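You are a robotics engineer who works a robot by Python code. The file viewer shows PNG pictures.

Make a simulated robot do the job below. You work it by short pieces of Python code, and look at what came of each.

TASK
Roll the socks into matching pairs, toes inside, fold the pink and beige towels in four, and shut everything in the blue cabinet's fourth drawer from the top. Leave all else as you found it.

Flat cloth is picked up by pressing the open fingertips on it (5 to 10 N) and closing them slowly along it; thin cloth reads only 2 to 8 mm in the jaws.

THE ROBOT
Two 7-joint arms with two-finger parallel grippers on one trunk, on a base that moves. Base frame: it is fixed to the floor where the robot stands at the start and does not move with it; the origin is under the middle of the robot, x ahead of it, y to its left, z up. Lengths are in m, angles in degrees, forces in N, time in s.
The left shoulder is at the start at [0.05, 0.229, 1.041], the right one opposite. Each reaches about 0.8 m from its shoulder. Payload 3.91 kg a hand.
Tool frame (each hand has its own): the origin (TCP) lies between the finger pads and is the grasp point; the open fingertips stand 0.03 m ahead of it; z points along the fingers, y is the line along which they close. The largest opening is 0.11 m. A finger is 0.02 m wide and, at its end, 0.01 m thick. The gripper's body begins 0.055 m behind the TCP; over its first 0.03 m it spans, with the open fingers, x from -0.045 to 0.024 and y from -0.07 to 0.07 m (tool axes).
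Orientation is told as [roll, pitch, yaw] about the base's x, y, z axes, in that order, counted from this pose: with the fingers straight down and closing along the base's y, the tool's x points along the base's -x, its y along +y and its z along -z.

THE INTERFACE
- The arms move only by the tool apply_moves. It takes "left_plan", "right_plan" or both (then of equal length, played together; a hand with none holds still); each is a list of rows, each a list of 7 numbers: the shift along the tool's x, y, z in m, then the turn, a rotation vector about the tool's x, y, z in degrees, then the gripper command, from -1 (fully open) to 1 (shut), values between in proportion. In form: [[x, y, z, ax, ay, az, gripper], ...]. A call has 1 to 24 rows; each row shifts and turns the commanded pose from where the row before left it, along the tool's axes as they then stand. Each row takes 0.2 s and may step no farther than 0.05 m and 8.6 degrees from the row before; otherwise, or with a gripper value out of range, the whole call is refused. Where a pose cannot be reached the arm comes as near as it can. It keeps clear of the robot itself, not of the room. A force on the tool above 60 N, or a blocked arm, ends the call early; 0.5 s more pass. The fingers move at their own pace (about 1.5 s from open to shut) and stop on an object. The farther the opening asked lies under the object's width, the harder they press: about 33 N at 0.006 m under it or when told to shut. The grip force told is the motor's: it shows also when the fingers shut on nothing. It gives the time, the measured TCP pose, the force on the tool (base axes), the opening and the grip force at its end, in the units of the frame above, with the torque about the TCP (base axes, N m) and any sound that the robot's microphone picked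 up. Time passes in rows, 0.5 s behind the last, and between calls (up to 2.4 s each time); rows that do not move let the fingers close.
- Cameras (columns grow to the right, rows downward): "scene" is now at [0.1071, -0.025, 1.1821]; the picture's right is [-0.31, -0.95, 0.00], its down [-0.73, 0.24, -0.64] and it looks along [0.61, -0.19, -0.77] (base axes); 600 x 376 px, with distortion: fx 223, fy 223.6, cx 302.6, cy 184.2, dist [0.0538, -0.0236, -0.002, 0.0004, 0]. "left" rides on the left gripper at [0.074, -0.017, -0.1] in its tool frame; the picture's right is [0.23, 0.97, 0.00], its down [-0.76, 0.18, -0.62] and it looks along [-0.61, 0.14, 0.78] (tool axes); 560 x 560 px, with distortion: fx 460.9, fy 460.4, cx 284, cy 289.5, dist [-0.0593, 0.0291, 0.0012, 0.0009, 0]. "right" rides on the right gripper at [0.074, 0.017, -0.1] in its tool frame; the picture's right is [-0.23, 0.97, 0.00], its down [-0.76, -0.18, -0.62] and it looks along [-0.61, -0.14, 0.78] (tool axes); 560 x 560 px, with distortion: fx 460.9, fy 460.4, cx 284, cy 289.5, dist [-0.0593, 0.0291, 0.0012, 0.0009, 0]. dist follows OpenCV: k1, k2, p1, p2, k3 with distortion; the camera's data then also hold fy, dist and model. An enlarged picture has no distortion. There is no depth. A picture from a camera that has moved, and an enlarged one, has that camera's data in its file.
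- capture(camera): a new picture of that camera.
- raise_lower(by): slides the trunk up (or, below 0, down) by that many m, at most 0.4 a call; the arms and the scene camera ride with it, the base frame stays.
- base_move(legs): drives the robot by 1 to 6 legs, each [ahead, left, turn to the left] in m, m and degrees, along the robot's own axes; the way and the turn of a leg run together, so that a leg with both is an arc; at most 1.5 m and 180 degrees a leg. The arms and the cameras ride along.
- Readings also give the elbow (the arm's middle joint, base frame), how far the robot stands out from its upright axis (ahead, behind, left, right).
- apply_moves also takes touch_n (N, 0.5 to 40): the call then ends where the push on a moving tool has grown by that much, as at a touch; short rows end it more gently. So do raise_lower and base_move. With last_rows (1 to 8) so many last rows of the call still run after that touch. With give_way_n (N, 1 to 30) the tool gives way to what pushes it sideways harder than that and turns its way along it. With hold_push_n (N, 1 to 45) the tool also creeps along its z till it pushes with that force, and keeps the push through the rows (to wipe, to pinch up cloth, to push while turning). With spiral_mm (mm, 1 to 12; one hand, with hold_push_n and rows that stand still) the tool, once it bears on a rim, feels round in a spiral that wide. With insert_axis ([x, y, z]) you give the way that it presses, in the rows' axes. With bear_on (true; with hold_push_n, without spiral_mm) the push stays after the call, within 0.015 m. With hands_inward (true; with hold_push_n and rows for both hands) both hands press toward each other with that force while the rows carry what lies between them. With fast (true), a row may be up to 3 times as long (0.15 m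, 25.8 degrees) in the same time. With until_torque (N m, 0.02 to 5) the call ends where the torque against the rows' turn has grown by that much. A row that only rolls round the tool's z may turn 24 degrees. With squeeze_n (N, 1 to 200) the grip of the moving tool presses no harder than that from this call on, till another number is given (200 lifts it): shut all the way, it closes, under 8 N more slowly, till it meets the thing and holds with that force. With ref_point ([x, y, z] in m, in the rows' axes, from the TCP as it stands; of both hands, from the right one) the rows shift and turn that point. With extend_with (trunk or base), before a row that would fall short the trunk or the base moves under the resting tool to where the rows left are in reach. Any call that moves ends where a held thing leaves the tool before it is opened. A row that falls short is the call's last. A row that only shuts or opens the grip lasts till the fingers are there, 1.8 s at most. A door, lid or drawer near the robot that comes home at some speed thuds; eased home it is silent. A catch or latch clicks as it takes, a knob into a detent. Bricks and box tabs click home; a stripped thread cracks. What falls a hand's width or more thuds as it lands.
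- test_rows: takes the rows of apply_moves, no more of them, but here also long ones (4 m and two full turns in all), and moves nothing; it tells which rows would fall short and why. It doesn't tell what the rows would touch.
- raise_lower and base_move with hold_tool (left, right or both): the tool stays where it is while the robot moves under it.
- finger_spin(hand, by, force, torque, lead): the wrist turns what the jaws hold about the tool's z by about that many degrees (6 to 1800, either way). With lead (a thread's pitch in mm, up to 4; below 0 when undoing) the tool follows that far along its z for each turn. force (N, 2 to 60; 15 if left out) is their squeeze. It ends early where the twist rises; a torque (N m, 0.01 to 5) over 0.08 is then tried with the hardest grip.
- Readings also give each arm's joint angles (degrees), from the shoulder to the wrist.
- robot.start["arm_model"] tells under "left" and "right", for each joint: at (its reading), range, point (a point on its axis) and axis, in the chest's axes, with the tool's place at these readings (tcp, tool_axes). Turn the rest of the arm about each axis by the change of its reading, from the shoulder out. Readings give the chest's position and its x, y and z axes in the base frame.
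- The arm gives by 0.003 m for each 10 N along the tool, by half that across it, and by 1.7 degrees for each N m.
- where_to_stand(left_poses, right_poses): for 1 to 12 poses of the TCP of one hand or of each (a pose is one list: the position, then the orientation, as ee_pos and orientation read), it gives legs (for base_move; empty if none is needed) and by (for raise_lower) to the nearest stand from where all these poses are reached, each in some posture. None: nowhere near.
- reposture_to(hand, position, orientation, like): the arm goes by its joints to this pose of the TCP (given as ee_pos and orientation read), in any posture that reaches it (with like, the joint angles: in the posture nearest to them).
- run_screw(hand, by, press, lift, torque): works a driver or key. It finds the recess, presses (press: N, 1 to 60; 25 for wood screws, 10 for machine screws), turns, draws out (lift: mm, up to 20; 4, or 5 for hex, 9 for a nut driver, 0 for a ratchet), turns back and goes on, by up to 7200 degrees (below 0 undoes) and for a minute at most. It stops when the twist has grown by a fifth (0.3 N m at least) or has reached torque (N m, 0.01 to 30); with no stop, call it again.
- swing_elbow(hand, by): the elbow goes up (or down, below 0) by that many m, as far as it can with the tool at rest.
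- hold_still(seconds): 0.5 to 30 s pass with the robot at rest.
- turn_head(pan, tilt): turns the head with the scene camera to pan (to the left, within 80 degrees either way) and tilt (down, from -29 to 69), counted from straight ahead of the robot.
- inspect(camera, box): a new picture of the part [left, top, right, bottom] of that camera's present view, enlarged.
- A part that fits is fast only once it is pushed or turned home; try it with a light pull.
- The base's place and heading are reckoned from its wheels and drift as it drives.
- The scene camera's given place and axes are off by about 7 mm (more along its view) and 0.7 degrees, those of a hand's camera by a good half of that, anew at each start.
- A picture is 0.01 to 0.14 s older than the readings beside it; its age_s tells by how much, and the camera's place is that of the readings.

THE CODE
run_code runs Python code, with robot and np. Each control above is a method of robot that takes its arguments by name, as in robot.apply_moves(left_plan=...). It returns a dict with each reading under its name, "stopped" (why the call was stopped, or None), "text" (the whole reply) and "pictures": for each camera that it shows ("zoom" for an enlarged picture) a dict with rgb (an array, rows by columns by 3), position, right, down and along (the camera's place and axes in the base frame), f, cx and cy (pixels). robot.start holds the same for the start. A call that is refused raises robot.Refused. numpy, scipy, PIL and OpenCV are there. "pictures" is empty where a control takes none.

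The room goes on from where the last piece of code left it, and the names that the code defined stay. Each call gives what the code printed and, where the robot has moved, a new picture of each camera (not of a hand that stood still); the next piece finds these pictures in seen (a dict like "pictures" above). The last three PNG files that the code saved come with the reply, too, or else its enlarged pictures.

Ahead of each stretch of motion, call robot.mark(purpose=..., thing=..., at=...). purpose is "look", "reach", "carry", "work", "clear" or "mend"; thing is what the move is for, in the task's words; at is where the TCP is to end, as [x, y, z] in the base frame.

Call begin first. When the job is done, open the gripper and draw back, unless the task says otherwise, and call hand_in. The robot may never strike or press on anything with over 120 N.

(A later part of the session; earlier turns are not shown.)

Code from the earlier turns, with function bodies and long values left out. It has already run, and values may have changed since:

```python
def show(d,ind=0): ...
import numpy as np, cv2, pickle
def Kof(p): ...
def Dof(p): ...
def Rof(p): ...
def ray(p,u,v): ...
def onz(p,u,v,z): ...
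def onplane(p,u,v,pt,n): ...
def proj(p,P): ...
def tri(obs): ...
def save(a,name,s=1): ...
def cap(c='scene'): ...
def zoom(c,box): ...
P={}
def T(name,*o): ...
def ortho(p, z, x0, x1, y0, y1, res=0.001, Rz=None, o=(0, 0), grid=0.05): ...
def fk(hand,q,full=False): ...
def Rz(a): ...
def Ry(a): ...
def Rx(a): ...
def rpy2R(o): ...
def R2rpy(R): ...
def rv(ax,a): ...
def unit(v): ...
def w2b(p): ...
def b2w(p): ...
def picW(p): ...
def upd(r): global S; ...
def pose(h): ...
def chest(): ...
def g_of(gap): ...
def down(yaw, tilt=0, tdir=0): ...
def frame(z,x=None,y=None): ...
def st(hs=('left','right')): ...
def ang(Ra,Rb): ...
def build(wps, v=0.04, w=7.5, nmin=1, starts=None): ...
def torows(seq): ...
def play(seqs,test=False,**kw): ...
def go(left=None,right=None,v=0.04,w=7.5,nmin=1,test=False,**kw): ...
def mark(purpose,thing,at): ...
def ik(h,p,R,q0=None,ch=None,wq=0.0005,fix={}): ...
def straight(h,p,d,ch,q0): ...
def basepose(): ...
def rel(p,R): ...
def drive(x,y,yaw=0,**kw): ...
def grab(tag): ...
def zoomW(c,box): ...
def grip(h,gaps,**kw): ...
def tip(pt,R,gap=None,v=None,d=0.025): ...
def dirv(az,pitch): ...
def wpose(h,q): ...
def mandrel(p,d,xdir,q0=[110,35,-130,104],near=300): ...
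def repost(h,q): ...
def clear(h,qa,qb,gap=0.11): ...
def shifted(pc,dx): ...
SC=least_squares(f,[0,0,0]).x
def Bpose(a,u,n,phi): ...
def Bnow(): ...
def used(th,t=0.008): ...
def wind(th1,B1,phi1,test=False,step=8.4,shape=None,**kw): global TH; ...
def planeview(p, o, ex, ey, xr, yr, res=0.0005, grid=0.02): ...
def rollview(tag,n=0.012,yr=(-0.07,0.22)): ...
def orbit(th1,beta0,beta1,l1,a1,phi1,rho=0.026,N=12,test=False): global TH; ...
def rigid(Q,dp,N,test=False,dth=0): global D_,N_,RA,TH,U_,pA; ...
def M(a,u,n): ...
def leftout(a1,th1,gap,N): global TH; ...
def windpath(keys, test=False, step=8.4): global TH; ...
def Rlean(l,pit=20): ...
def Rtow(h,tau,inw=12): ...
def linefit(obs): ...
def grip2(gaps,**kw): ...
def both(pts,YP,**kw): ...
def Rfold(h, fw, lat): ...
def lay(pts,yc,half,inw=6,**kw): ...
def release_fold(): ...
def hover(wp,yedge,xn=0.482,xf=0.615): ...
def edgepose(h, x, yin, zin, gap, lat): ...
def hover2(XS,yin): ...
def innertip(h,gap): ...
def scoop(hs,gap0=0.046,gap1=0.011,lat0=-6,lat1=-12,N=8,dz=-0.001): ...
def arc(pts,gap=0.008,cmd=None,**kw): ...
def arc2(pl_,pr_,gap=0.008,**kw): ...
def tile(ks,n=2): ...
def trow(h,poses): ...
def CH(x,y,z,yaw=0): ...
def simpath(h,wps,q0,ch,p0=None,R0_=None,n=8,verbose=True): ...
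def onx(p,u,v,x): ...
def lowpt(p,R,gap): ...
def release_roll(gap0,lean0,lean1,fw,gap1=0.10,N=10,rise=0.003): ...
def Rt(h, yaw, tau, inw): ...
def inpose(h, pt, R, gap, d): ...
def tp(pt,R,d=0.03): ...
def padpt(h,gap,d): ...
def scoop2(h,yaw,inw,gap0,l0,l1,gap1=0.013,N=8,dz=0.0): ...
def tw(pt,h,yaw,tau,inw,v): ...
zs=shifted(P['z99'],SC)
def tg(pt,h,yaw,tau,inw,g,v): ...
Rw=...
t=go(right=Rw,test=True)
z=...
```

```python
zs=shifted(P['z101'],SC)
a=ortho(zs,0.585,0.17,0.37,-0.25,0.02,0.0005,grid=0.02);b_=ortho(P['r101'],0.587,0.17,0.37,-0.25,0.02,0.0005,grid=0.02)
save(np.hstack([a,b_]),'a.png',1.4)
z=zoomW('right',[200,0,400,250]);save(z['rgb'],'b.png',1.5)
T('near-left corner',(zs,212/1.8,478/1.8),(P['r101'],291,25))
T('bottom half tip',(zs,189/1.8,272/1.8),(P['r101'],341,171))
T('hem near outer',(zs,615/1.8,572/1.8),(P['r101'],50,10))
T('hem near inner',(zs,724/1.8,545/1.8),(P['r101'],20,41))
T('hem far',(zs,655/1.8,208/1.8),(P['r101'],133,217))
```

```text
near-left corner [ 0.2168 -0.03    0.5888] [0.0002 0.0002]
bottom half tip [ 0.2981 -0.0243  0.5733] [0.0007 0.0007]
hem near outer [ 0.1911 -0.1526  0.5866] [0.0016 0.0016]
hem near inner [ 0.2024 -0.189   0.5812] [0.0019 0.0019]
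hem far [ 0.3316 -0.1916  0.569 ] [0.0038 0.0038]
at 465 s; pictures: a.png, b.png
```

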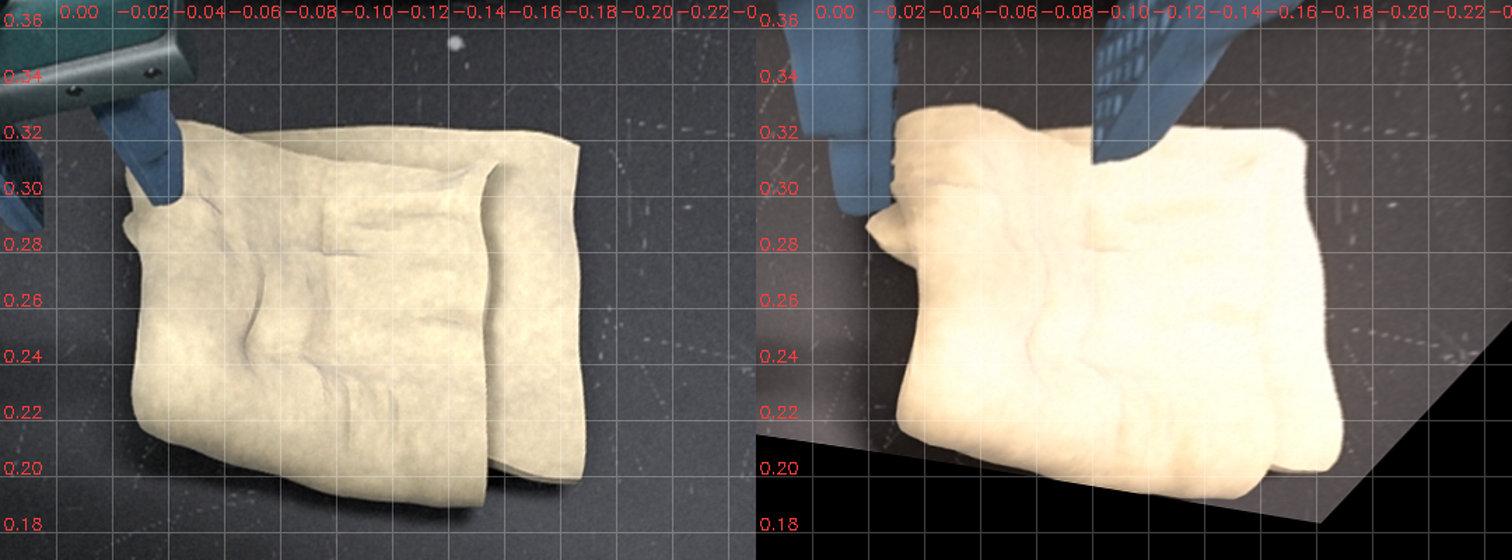

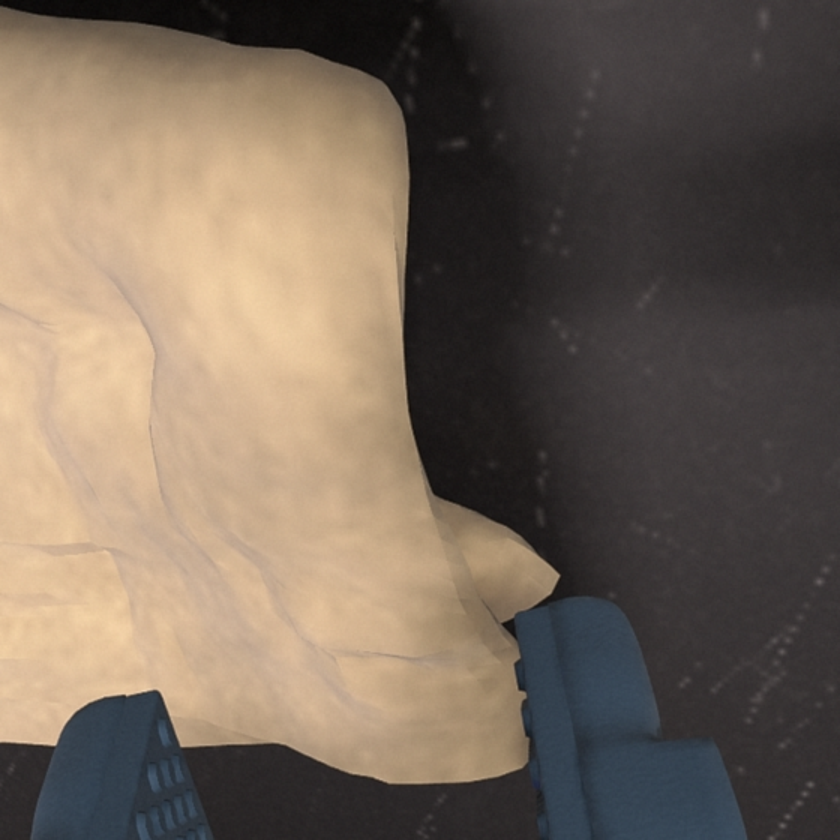

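```python
Rw=[((0.23,-0.08,0.78),Rt('right',-90,8,10),0.02,0.035),((0.17,-0.31,0.82),Rt('right',-80,-10,20),0.02,0.04)]
t=go(right=Rw,test=True)
if 'fall short' not in t['text']:
    go(right=Rw);st(['right']);grab('102')
    uv=proj(P['l102'],[[0.26,-0.03,0.585],[0.2,-0.03,0.585],[0.32,-0.03,0.585]]);print(uv)
    u,v=uv[0];z=zoomW('left',[int(u-70),int(v-60),int(u+70),int(v+70)]);save(z['rgb'],'a.png',1.6)
    z=zoomW('scene',[300,220,385,290]);P['z102']=z;save(z['rgb'],'b.png',1.6)
```

```text
10 rows; every row is in reach
t 467.5 stopped: None | base [-0.1952 -0.0027] 0.6 chest z 1.0789
right [ 0.1704 -0.3097  0.8204] rpy [ 10.6 -19.6   6.4] z [ 0.31  0.22 -0.93] F [ 0.3  0.8 -0.5] gap 0.0201 gf 0.1 q [82.0, 87.8, -100.2, 130.6, 73.3, -54.5, 38.4] elb [-0.11 -0.54  1.07]
[[130.6582 188.7717]
 [ 82.4218 186.4642]
 [176.4717 191.0483]]
at 467 s; pictures: scene, right, a.png, b.png
```

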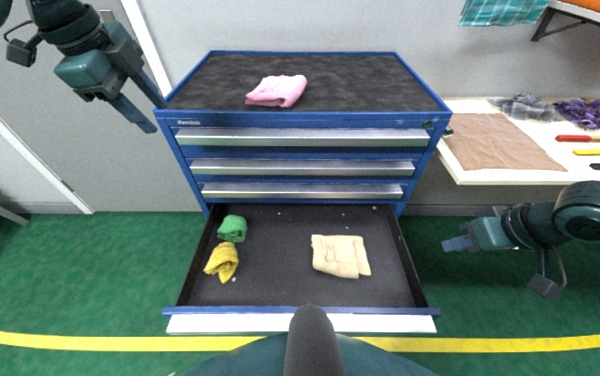

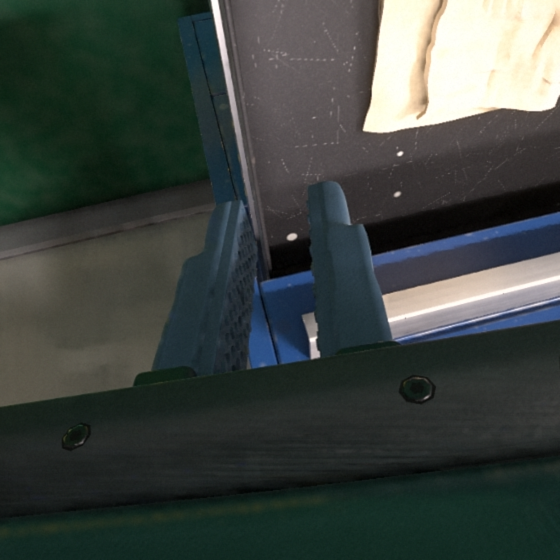

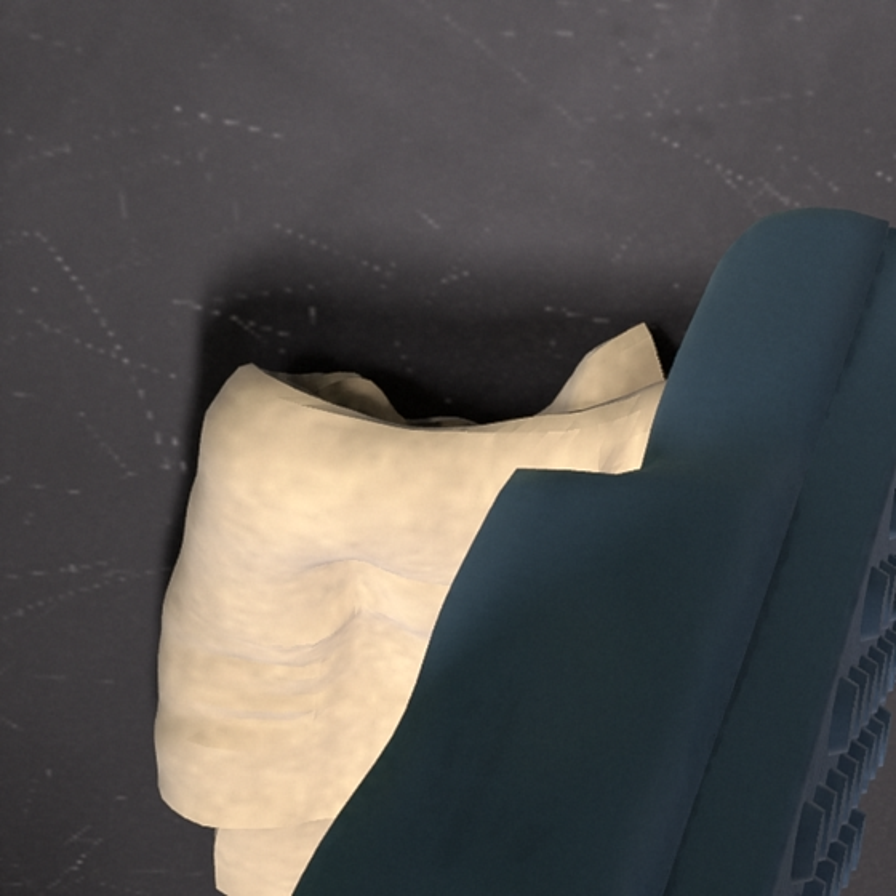

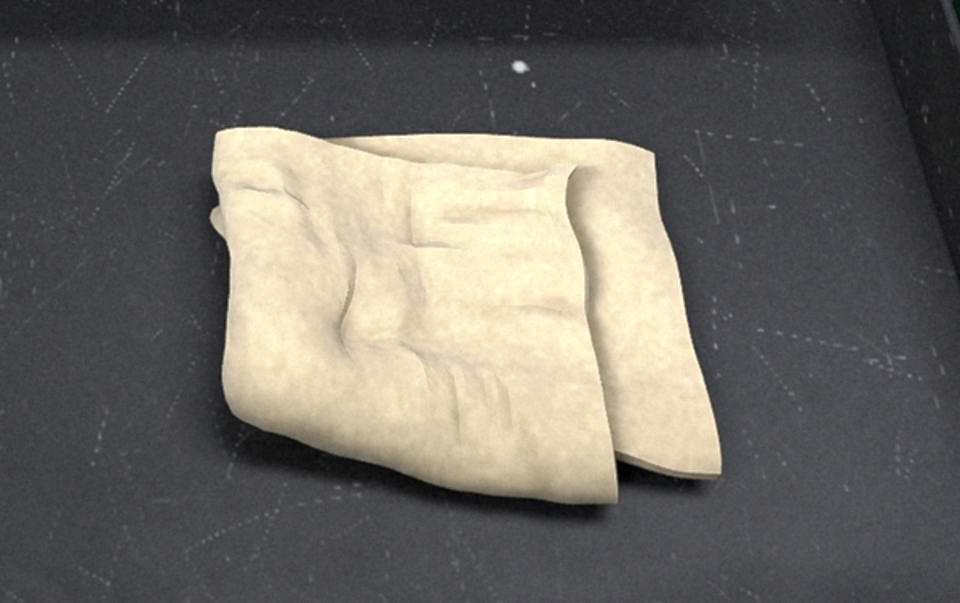

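```python
Rm=Rt('left',0,4,35)
Lw=[((0.27,0.17,0.86),Rt('left',0,8,20),0.03,0.04),tip((0.26,0.03,0.66),Rm,0.03,0.035,0.03),tip((0.26,0.005,0.615),Rm,0.03,0.02,0.03)]
t=go(Lw,test=True)
if 'fall short' not in t['text']:
    mark('mend','beige towel',Lw[-1][0])
    go(Lw);st(['left']);grab('103')
    z=zoomW('left',[90,0,490,330]);P['zl103']=z;save(z['rgb'],'a.png',1.8)
```

```text
14 rows; every row is in reach
t 470.7 stopped: None | base [-0.1952 -0.0027] 0.6 chest z 1.0792
left [0.2598 0.0225 0.6391] rpy [  5.  -35.  -92.9] z [ 0.06 -0.58 -0.82] F [ 0.1 -0.3  0.5] gap 0.0308 gf 0.0 q [47.4, 27.0, -79.3, 78.9, 79.3, -45.5, -51.7] elb [0.06 0.35 0.89]
at 471 s; pictures: scene, left, a.png
```

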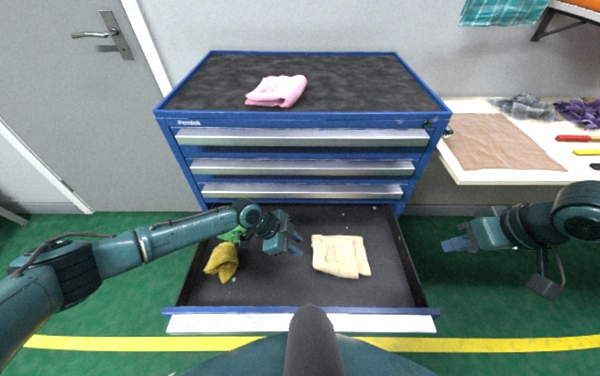

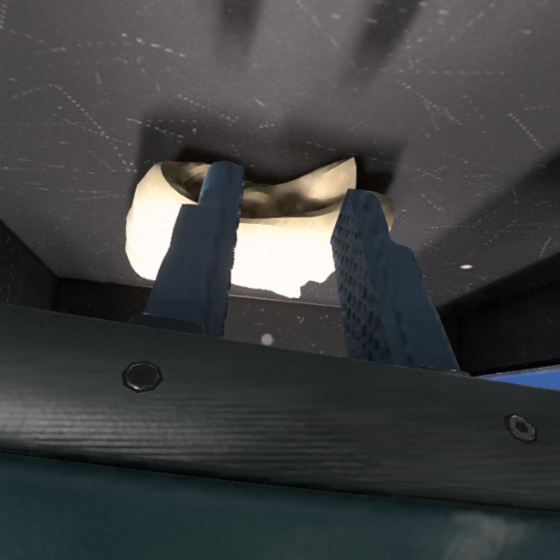

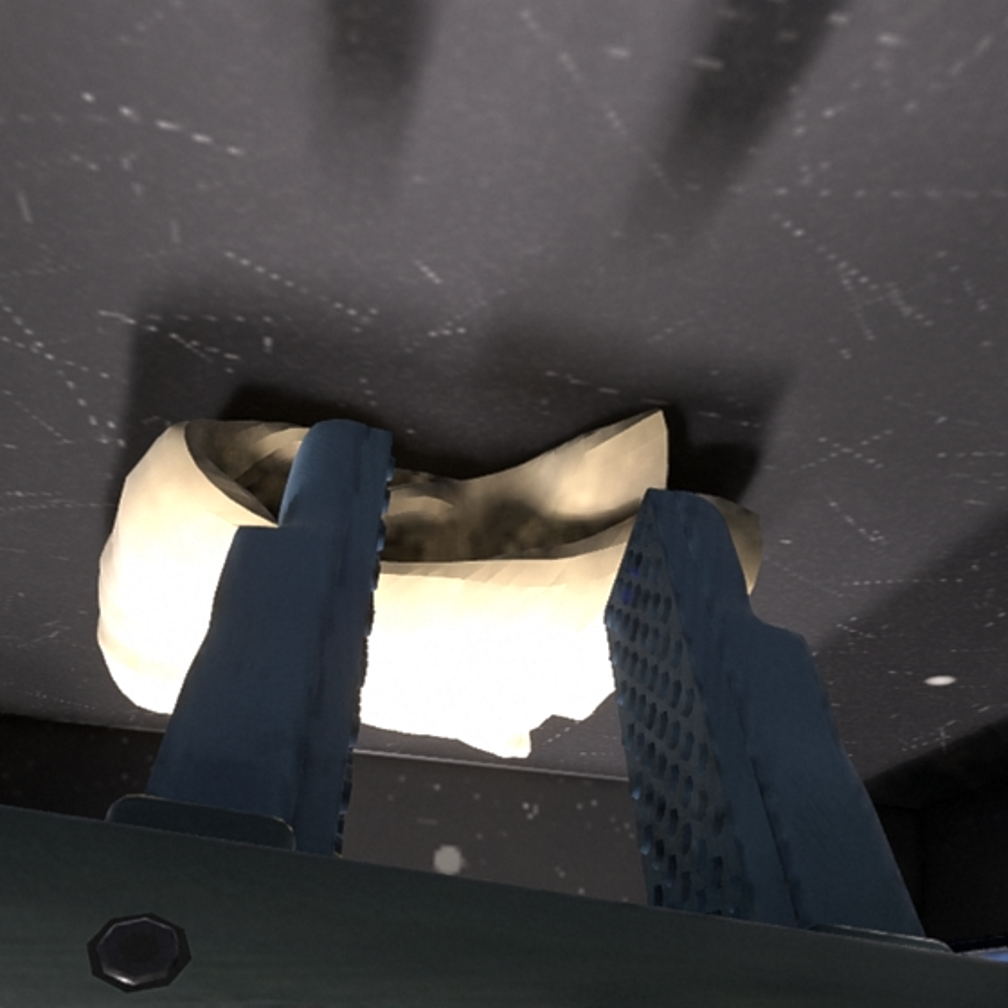

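```python
zl=P['zl103']
def ony(p,u,v,y):
    o,d=ray(p,u,v);return o+d*(y-o[1])/d[1]
for uv in((465,480),(660,412),(250,420),(390,470),(560,445)): print(uv,onz(zl,uv[0]/1.8,uv[1]/1.8,0.574))
for uv in((450,565),(600,535),(270,520),(187,425),(758,520)): print(uv,ony(zl,uv[0]/1.8,uv[1]/1.8,-0.028))
T('tip',(P['l103'],355,156),(P['r101'],341,171))
z=zoomW('left',[220,150,360,240]);a=np.clip(255*(z['rgb']/255.)**0.6,0,255).astype('u1');save(a,'a.png',2)
```

```text
(465, 480) [ 0.2643 -0.0442  0.574 ]
(660, 412) [ 0.2911 -0.0133  0.574 ]
(250, 420) [ 0.2257 -0.0347  0.574 ]
(390, 470) [ 0.2506 -0.0446  0.574 ]
(560, 445) [ 0.2781 -0.0276  0.574 ]
(450, 565) [ 0.2608 -0.028   0.5988]
(600, 535) [ 0.2858 -0.028   0.5896]
(270, 520) [ 0.2314 -0.028   0.5952]
(187, 425) [ 0.2166 -0.028   0.5805]
(758, 520) [ 0.3142 -0.028   0.5824]
tip [ 0.2987 -0.0254  0.567 ] [0.0035 0.0035]
at 471 s; pictures: a.png
```

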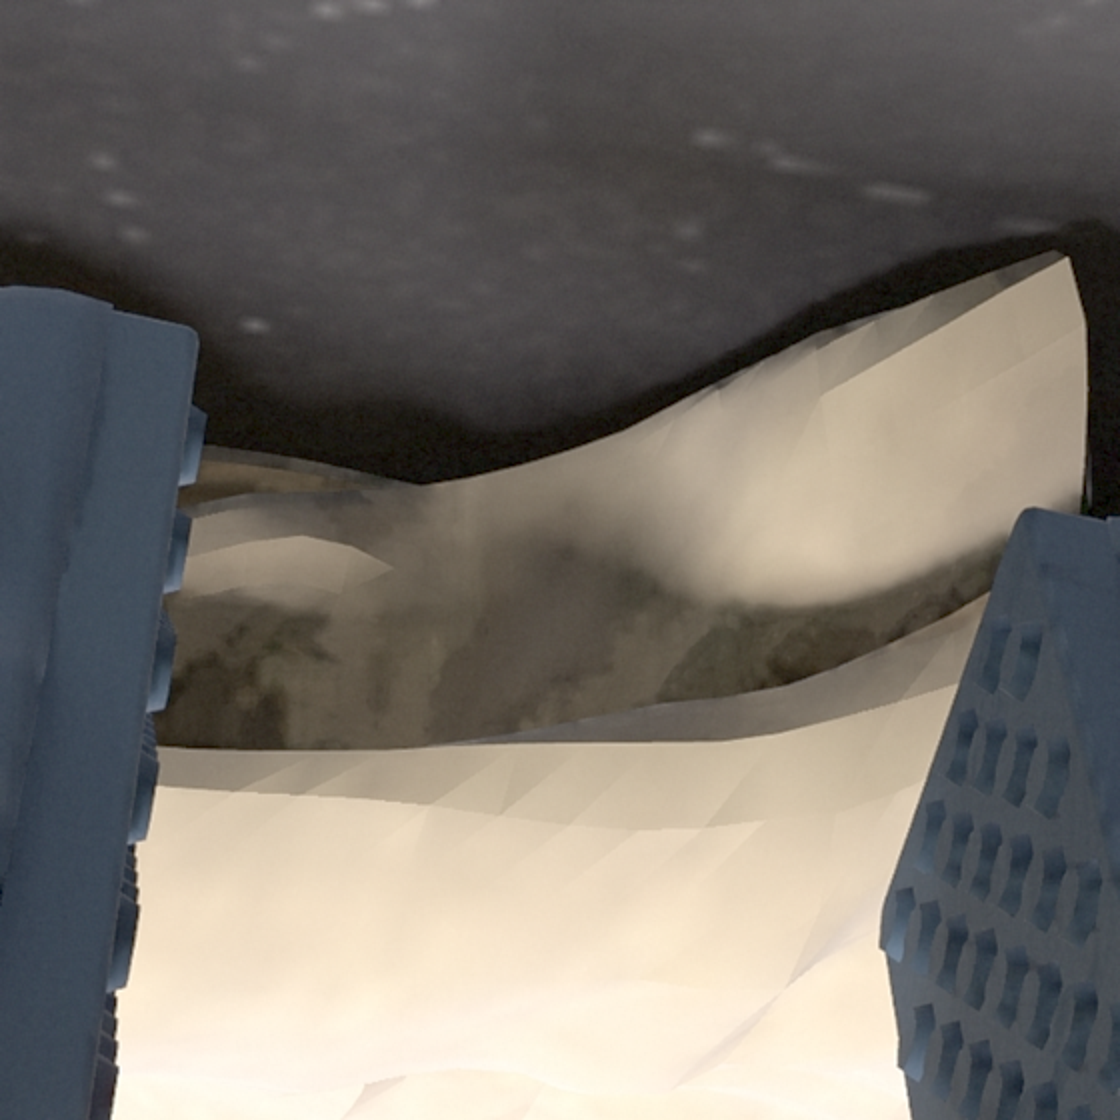

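```python
Rm2=Rt('left',0,0,33)
Lw=[tip((0.262,-0.035,0.625),Rm2,0.022,0.015,0.03),tip((0.263,-0.062,0.613),Rm2,None,0.012,0.03),tip((0.263,-0.072,0.600),Rm2,None,0.008,0.03),tip((0.263,-0.088,0.5895),Rm2,None,0.008,0.03),tip((0.263,-0.122,0.589),Rm2,None,0.008,0.03),tip((0.263,-0.122,0.615),Rm2,None,0.012,0.03),tip((0.262,-0.04,0.66),Rt('left',0,3,30),0.05,0.025,0.03)]
t=go(Lw,test=True)
if 'fall short' not in t['text']:
    go(Lw);st(['left']);grab('104')
    z=zoomW('scene',[310,220,410,295]);P['z104']=z;save(z['rgb'],'b.png',1.6)
```

```text
20 rows; every row is in reach
t 475.2 stopped: None | base [-0.1952 -0.0028] 0.6 chest z 1.0786
left [ 0.2602 -0.0253  0.6864] rpy [  3.7 -29.7 -91.8] z [ 0.05 -0.5  -0.87] F [ 0.  -0.7  0.3] gap 0.0498 gf 0.0 q [55.2, 21.2, -82.9, 82.9, 72.5, -53.2, -34.8] elb [0.1  0.32 0.91]
at 475 s; pictures: scene, left, b.png
```

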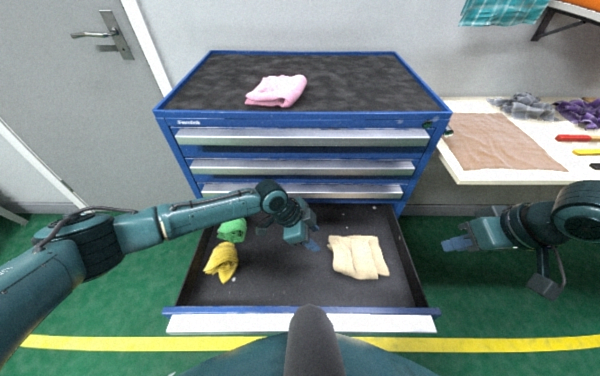

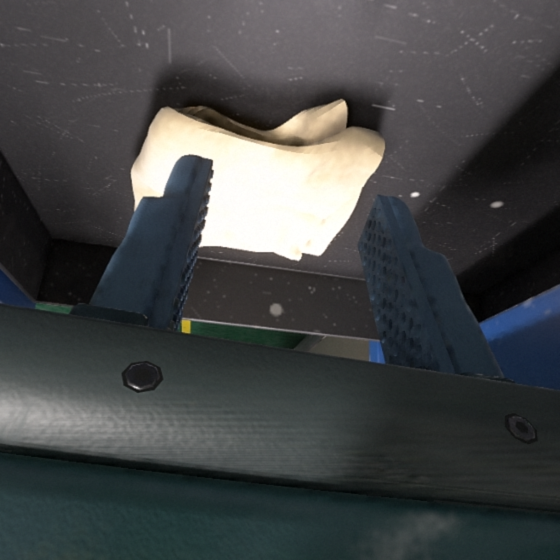

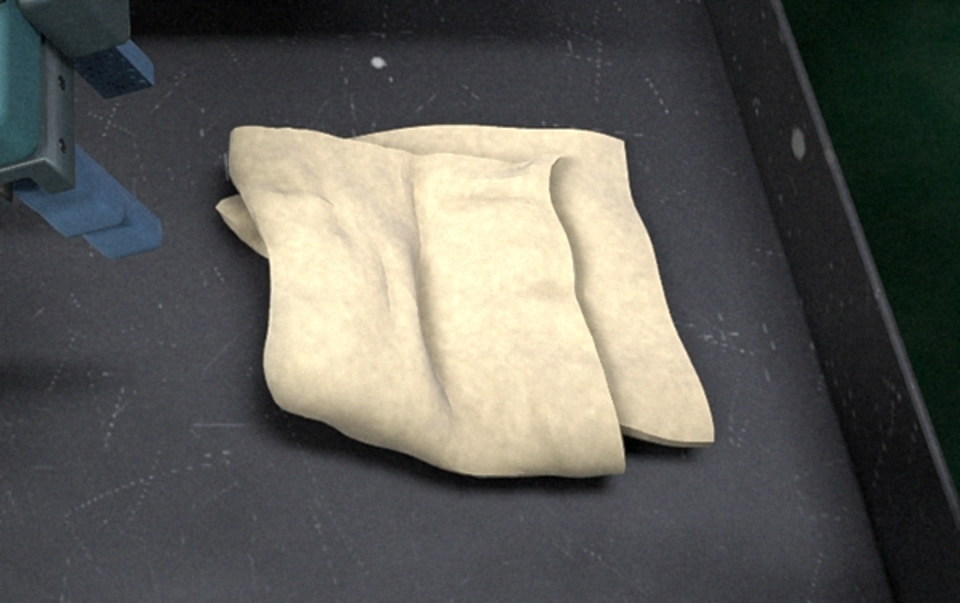

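```python
zs=shifted(P['z104'],SC)
a=ortho(zs,0.585,0.17,0.37,-0.29,-0.02,0.0005,grid=0.02);b_=ortho(shifted(P['z102'],SC),0.585,0.17,0.37,-0.24,0.03,0.0005,grid=0.02)
save(np.hstack([a,b_]),'a.png',1.4)
z=zoomW('left',[120,70,400,280]);P['zl104']=z;save(z['rgb'],'b.png',1.8)
uv=proj(P['r104'],[[0.26,-0.16,0.585]]);print(uv);save(P['r104']['rgb'],'c.png',1.3)
for uv in((345,100),(265,130),(200,107),(300,113)): print(uv,onz(P['l104'],*uv,0.574))
```

```text
[[406.4474  57.3632]]
(345, 100) [ 0.2917 -0.0688  0.574 ]
(265, 130) [ 0.259  -0.0988  0.574 ]
(200, 107) [ 0.2257 -0.0908  0.574 ]
(300, 113) [ 0.2735 -0.0824  0.574 ]
at 475 s; pictures: a.png, b.png, c.png
```

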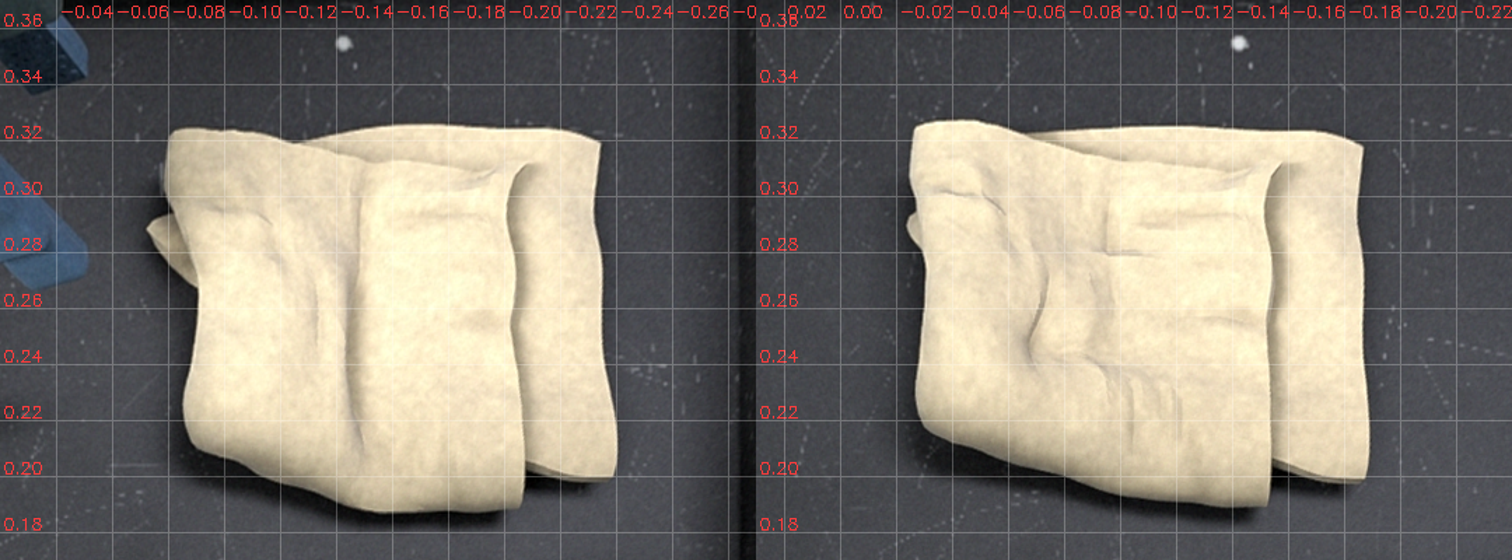

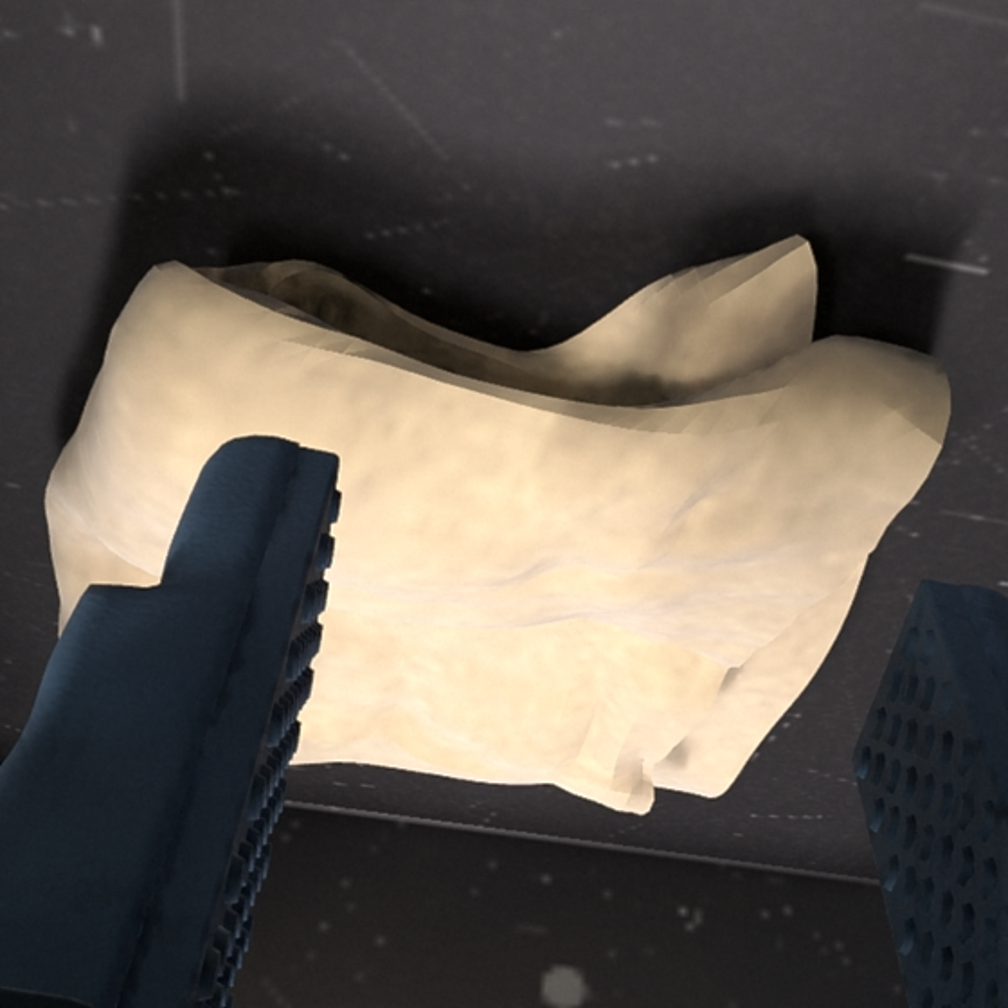

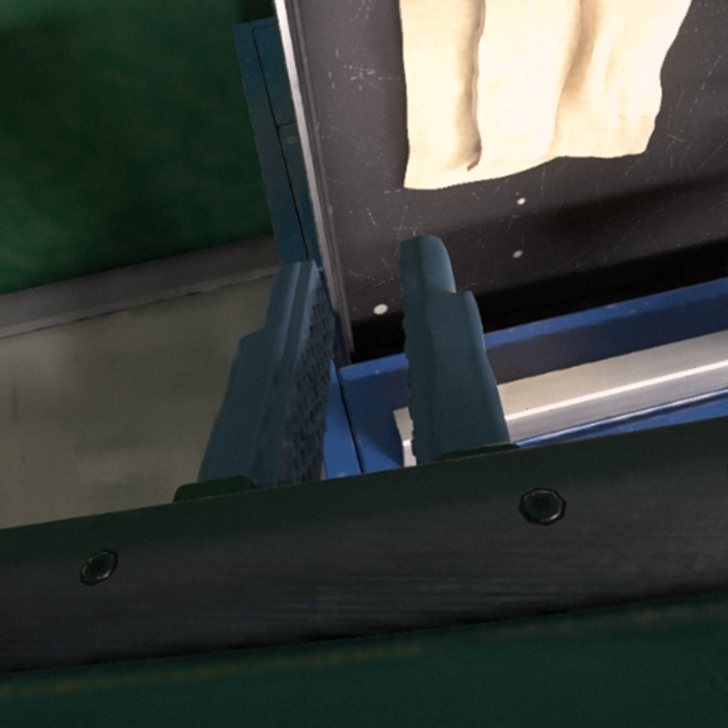

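```python
Rpin=Rt('right',0,0,13)
Rw=[((0.22,-0.25,0.76),Rt('right',-35,0,16),0.04,0.03),tip((0.26,-0.19,0.63),Rpin,0.04,0.03,0.03),tip((0.26,-0.189,0.601),Rpin,0.04,0.012,0.03)]
Rm3=Rt('left',0,0,36)
p,R=pose('left')
Lw=[(p+[0.005,0,-0.005],R,0.0),tip((0.283,-0.055,0.625),Rm3,0.0,None,0.03),tip((0.283,-0.07,0.603),Rm3,0.0,None,0.03)]
t=go(Lw,Rw,test=True)
if 'fall short' not in t['text']:
    mark('mend','beige towel',Rw[-1][0])
    go(Lw,Rw);p,R=pose('right');go(right=[(p+[0,0,-0.022],R,None,0.003)],touch_n=3.0);st();grab('105')
    z=zoomW('scene',[310,220,410,295]);P['z105']=z;save(z['rgb'],'b.png',1.6)
```

```text
14 rows; every row is in reach
STOPPED stopped in row 6 (right hand): the force on the tool changed by as much as was asked; the commanded pose now lies on the row's line, as far along as the tool got
t 480.1 stopped: stopped in row 6 (right hand): the force on the tool changed by as much as was asked; the commanded pose now lies on the row's line, as far along as the tool got | base [-0.1952 -0.0027] 0.6 chest z 1.0779
left [ 0.283  -0.0525  0.6269] rpy [  0.1 -36.3 -90. ] z [ 0.   -0.59 -0.81] F [-0.4 -0.1  0.2] gap 0.0 gf 8.6 q [49.1, 11.0, -78.3, 60.1, 84.0, -48.0, -56.0] elb [0.09 0.27 0.88]
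right [ 0.2609 -0.1953  0.619 ] rpy [ -0.  -13.1  89.8] z [ 0.    0.23 -0.97] F [-1.   0.3  1.9] gap 0.0399 gf 0.1 q [68.4, 39.4, -109.8, 81.8, 87.1, -45.7, -46.7] elb [ 0.09 -0.41  0.98]
at 480 s; pictures: scene, right, left, b.png
```

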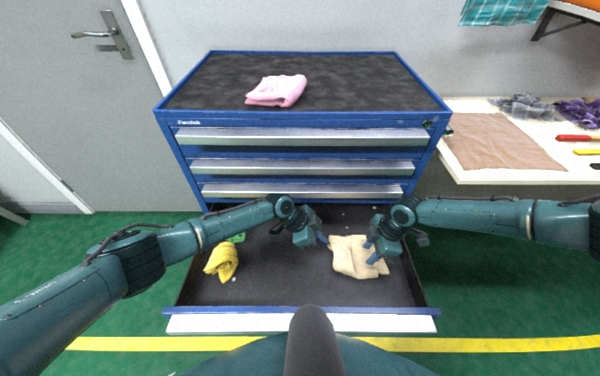

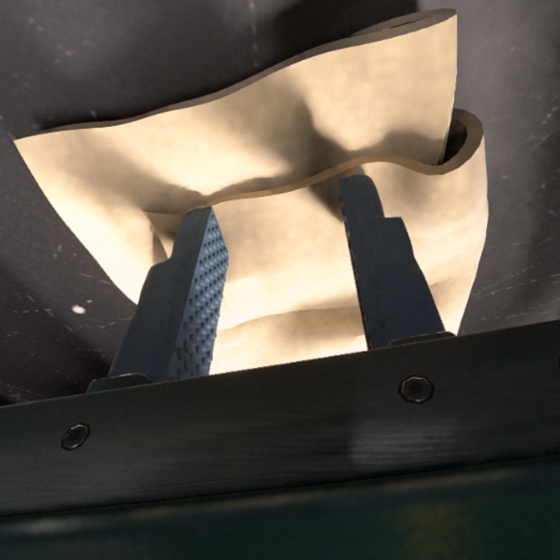

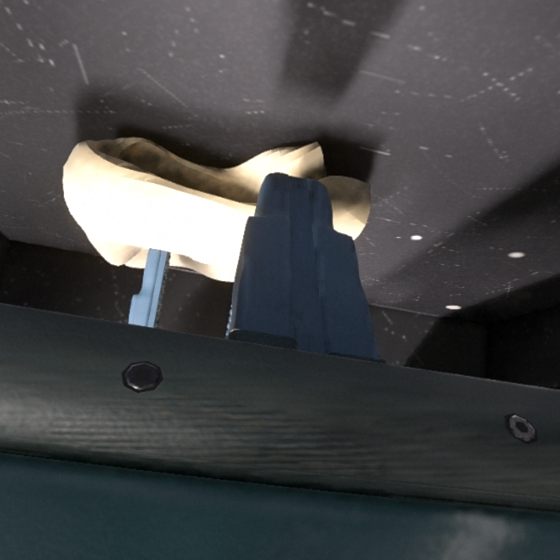

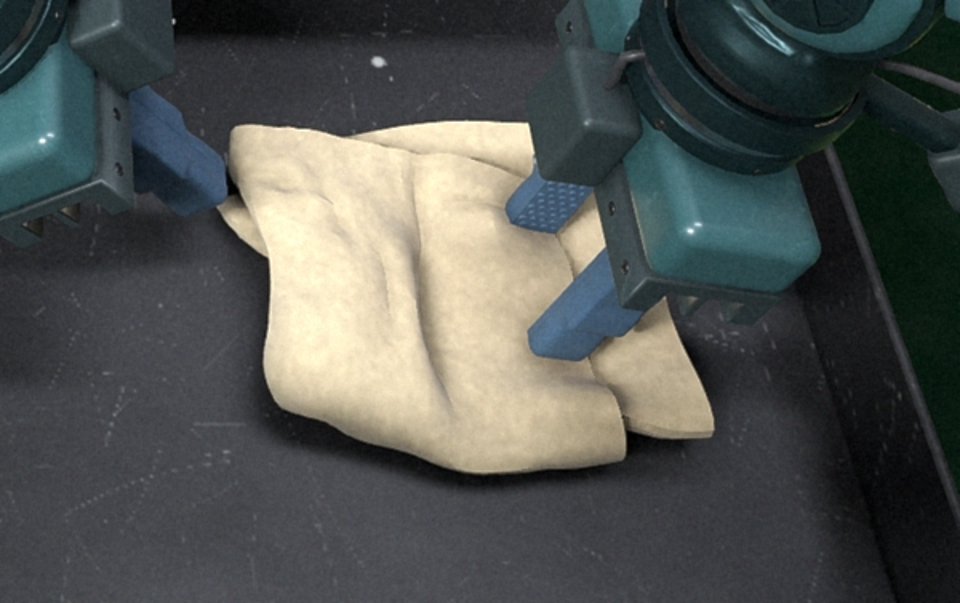

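```python
p,R=pose('right');go(right=[(p+[0,0,-0.0015],R,None,0.003)])
go([tip((0.284,-0.085,0.590),Rm3,None,0.008,0.03),tip((0.284,-0.093,0.583),Rm3,None,0.005,0.03),tip((0.284,-0.094,0.572),Rm3,None,0.003,0.03)],touch_n=2.0);st();grab('106')
p,R=pose('left');print(p+0.03*R[:,2],lowpt(p,R,0.0))
z=zoomW('scene',[310,220,410,295]);save(z['rgb'],'b.png',1.6)
```

```text
STOPPED stopped in row 9 (left hand): the force on the tool changed by as much as was asked; the commanded pose now lies on the row's line, as far along as the tool got
t 483.3 stopped: stopped in row 9 (left hand): the force on the tool changed by as much as was asked; the commanded pose now lies on the row's line, as far along as the tool got | base [-0.1952 -0.0027] 0.6 chest z 1.0779
left [ 0.2845 -0.0761  0.6006] rpy [  0.2 -36.3 -90.1] z [ 0.   -0.59 -0.81] F [-0.2 -0.2  2.3] gap 0.0 gf 8.6 q [47.4, 3.9, -77.2, 49.2, 84.9, -46.4, -61.8] elb [0.08 0.23 0.87]
right [ 0.2606 -0.1952  0.6189] rpy [  0.  -13.   89.9] z [ 0.    0.22 -0.97] F [-0.6  0.2  2. ] gap 0.0399 gf 0.0 q [68.4, 39.4, -109.8, 81.8, 87.1, -45.7, -46.7] elb [ 0.09 -0.41  0.98]
[ 0.2846 -0.0939  0.5764] 0.570479661326687
at 483 s; pictures: scene, left, b.png
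```

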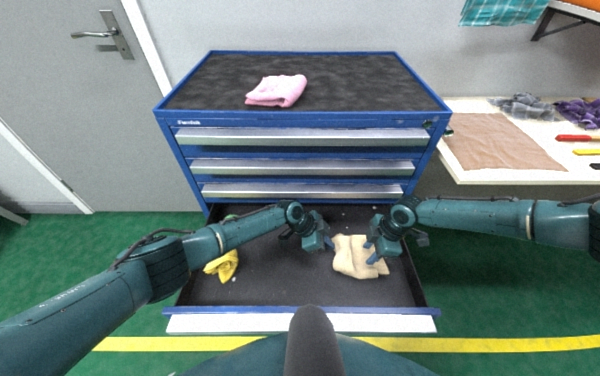

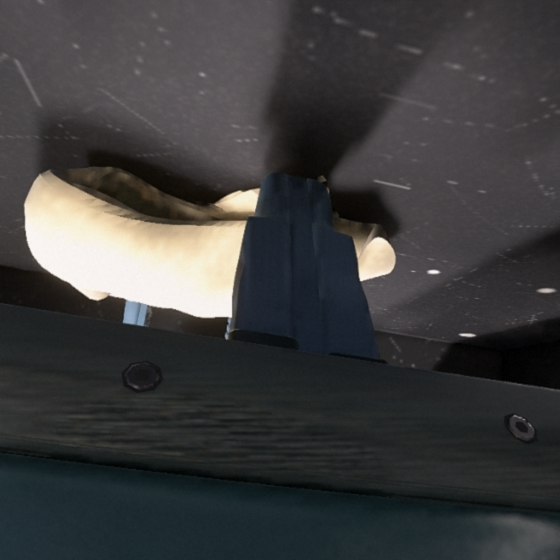

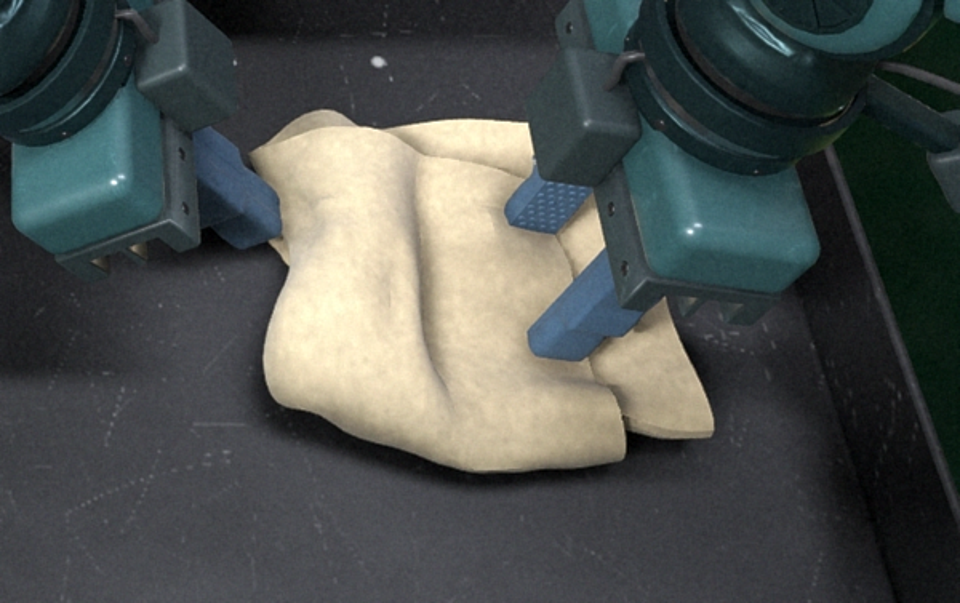

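```python
p,R=pose('left')
go([(p+[0.008,0.02,-0.0005],R,None,0.005),(p+[0.018,0.033,-0.0005],R,None,0.005)]);st();grab('107')
z=zoomW('scene',[310,220,410,295]);save(z['rgb'],'b.png',1.6)
```

```text
t 485.2 stopped: None | base [-0.1952 -0.0027] 0.6 chest z 1.0779
left [ 0.302  -0.0427  0.5999] rpy [  0.1 -36.2 -90.1] z [ 0.   -0.59 -0.81] F [-0.2 -0.3  0.4] gap 0.0 gf 8.8 q [47.7, 6.2, -74.4, 47.0, 87.6, -48.8, -67.7] elb [0.09 0.24 0.87]
right [ 0.2606 -0.1952  0.6189] rpy [  0.  -13.   89.9] z [ 0.    0.22 -0.97] F [-1.   0.3  1.9] gap 0.0399 gf 0.1 q [68.4, 39.4, -109.8, 81.8, 87.1, -45.7, -46.7] elb [ 0.09 -0.41  0.98]
at 485 s; pictures: scene, left, b.png
```

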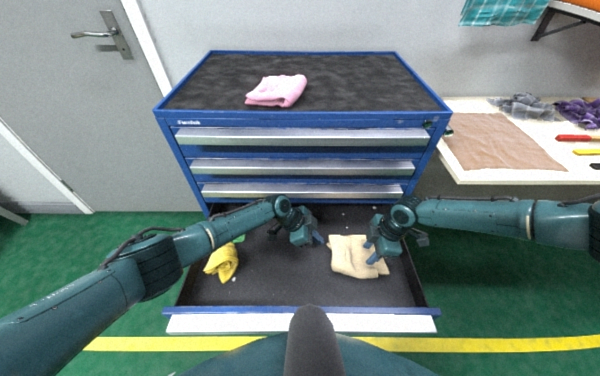

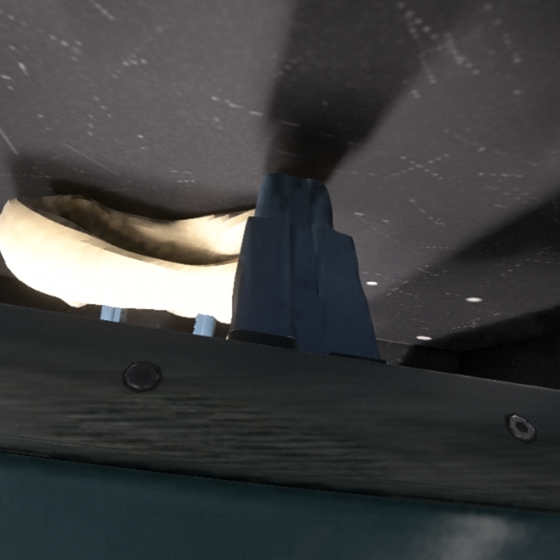

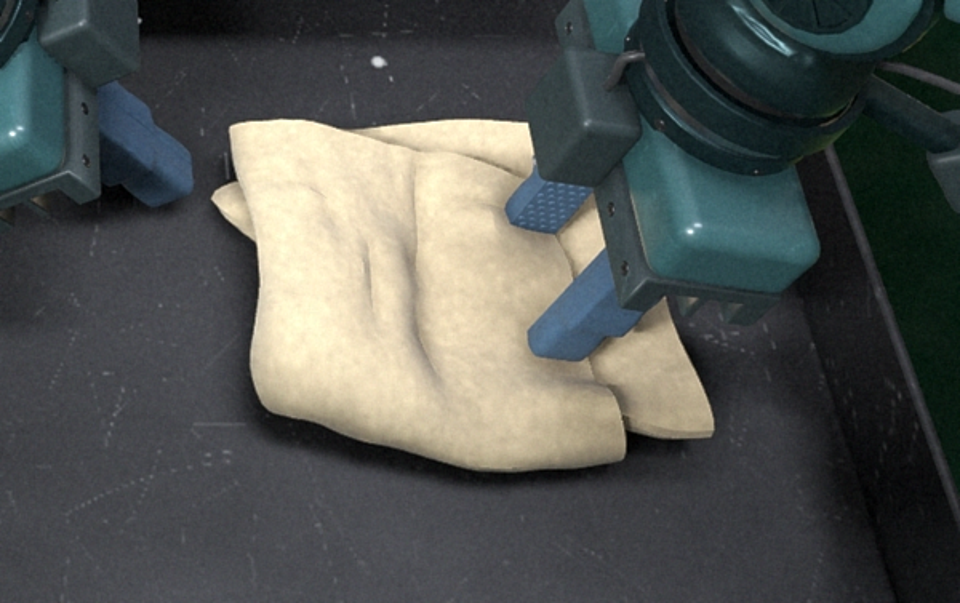

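```python
Rm4=Rt('left',0,0,28)
go([tip((0.29,-0.06,0.612),Rm3,0.032,0.015,0.03),tip((0.262,-0.10,0.622),Rm4,0.032,0.015,0.03),tip((0.26,-0.117,0.605),Rm4,0.032,0.012,0.03)])
go([tip((0.26,-0.112,0.574),Rm4,None,0.004,0.03)],touch_n=1.5);st(['left']);grab('108')
z=zoomW('scene',[310,220,410,295]);save(z['rgb'],'a.png',1.6)
p,R=pose('left');print(p+0.03*R[:,2],lowpt(p,R,0.032))
```

```text
STOPPED stopped in row 6 (left hand): the force on the tool changed by as much as was asked; the commanded pose now lies on the row's line, as far along as the tool got
t 489.1 stopped: stopped in row 6 (left hand): the force on the tool changed by as much as was asked; the commanded pose now lies on the row's line, as far along as the tool got | base [-0.1952 -0.0027] 0.6 chest z 1.0784
left [ 0.2598 -0.1008  0.6154] rpy [  0.  -27.9 -89.8] z [ 0.   -0.47 -0.88] F [ 0.5 -0.4  2. ] gap 0.0319 gf 0.0 q [50.7, 2.2, -84.0, 57.1, 72.8, -50.2, -41.4] elb [0.09 0.22 0.88]
[ 0.2598 -0.1148  0.5889] 0.5842077329547333
at 489 s; pictures: scene, left, a.png
```

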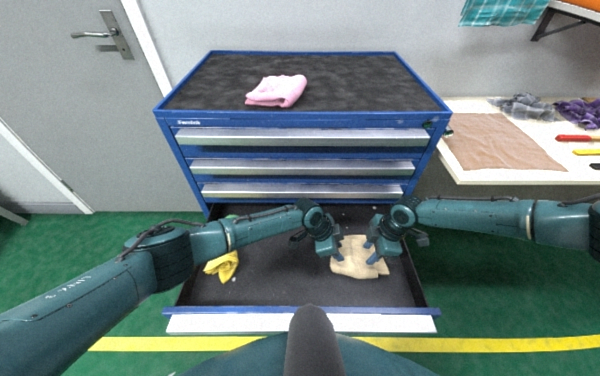

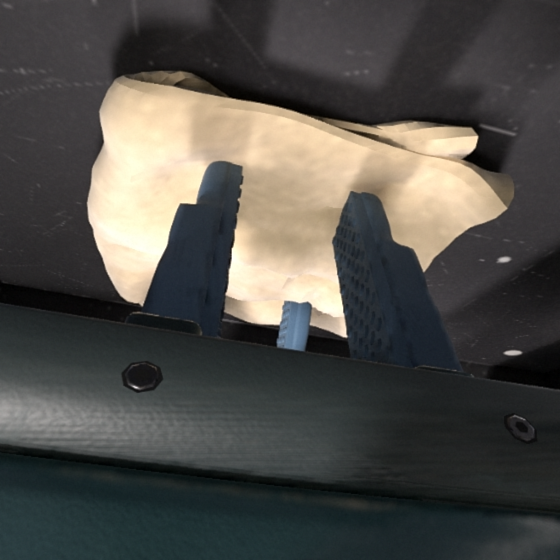

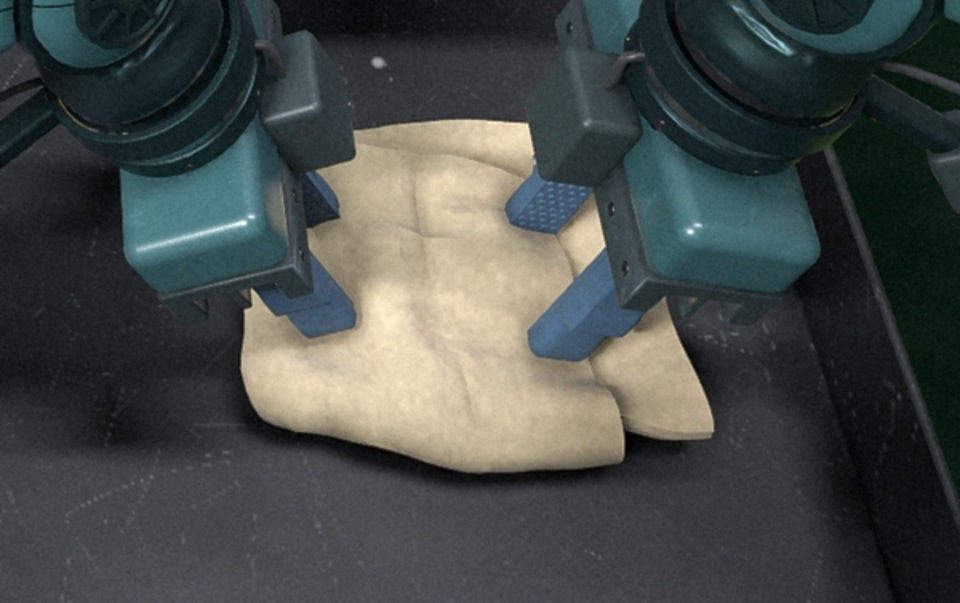

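```python
p,R=pose('left')
go([(p+[0,0.016,-0.003],R,None,0.004)]);st()
p,R=pose('left');pr,Rr=pose('right')
mark('clear','beige towel',(0.27,0.05,0.75))
go([(p+[0,0.002,0.025],R,None,0.012),((0.26,-0.02,0.70),Rt('left',0,4,26),0.054,0.025)],[(pr+[0,0,0.025],Rr,None,0.012),((0.22,-0.27,0.76),Rt('right',-20,0,16),None,0.03)]);st();grab('109')
z=zoomW('scene',[310,220,410,295]);P['z109']=z;save(z['rgb'],'a.png',1.6)
```

```text
t 490.6 stopped: None | base [-0.1952 -0.0027] 0.6 chest z 1.0784
left [ 0.2601 -0.085   0.6136] rpy [ -0.  -28.  -89.9] z [ 0.   -0.47 -0.88] F [-0.3 -2.4  2.6] gap 0.0319 gf 0.1 q [50.3, 4.9, -83.5, 59.3, 73.0, -50.2, -42.1] elb [0.09 0.23 0.88]
right [ 0.2606 -0.1951  0.6195] rpy [ -0.  -13.1  89.8] z [ 0.    0.23 -0.97] F [-0.1  0.9  1.5] gap 0.0399 gf 0.0 q [68.3, 39.4, -109.7, 81.8, 87.1, -45.7, -46.7] elb [ 0.09 -0.41  0.98]
t 492.5 stopped: None | base [-0.1952 -0.0027] 0.6 chest z 1.0783
left [ 0.2598 -0.0194  0.6994] rpy [  4.5 -25.7 -91.8] z [ 0.06 -0.43 -0.9 ] F [-0.  -0.4  0.1] gap 0.054 gf 0.1 q [56.5, 21.4, -82.2, 85.7, 68.6, -58.3, -30.4] elb [0.1  0.32 0.92]
right [ 0.2205 -0.2707  0.7591] rpy [  0.  -16.1  70.2] z [ 0.09  0.26 -0.96] F [-0.3  0.5 -1.1] gap 0.0399 gf 0.2 q [82.8, 66.8, -107.5, 110.5, 86.1, -54.0, -27.0] elb [-0.   -0.51  1.06]
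at 492 s; pictures: scene, right, left, a.png
```

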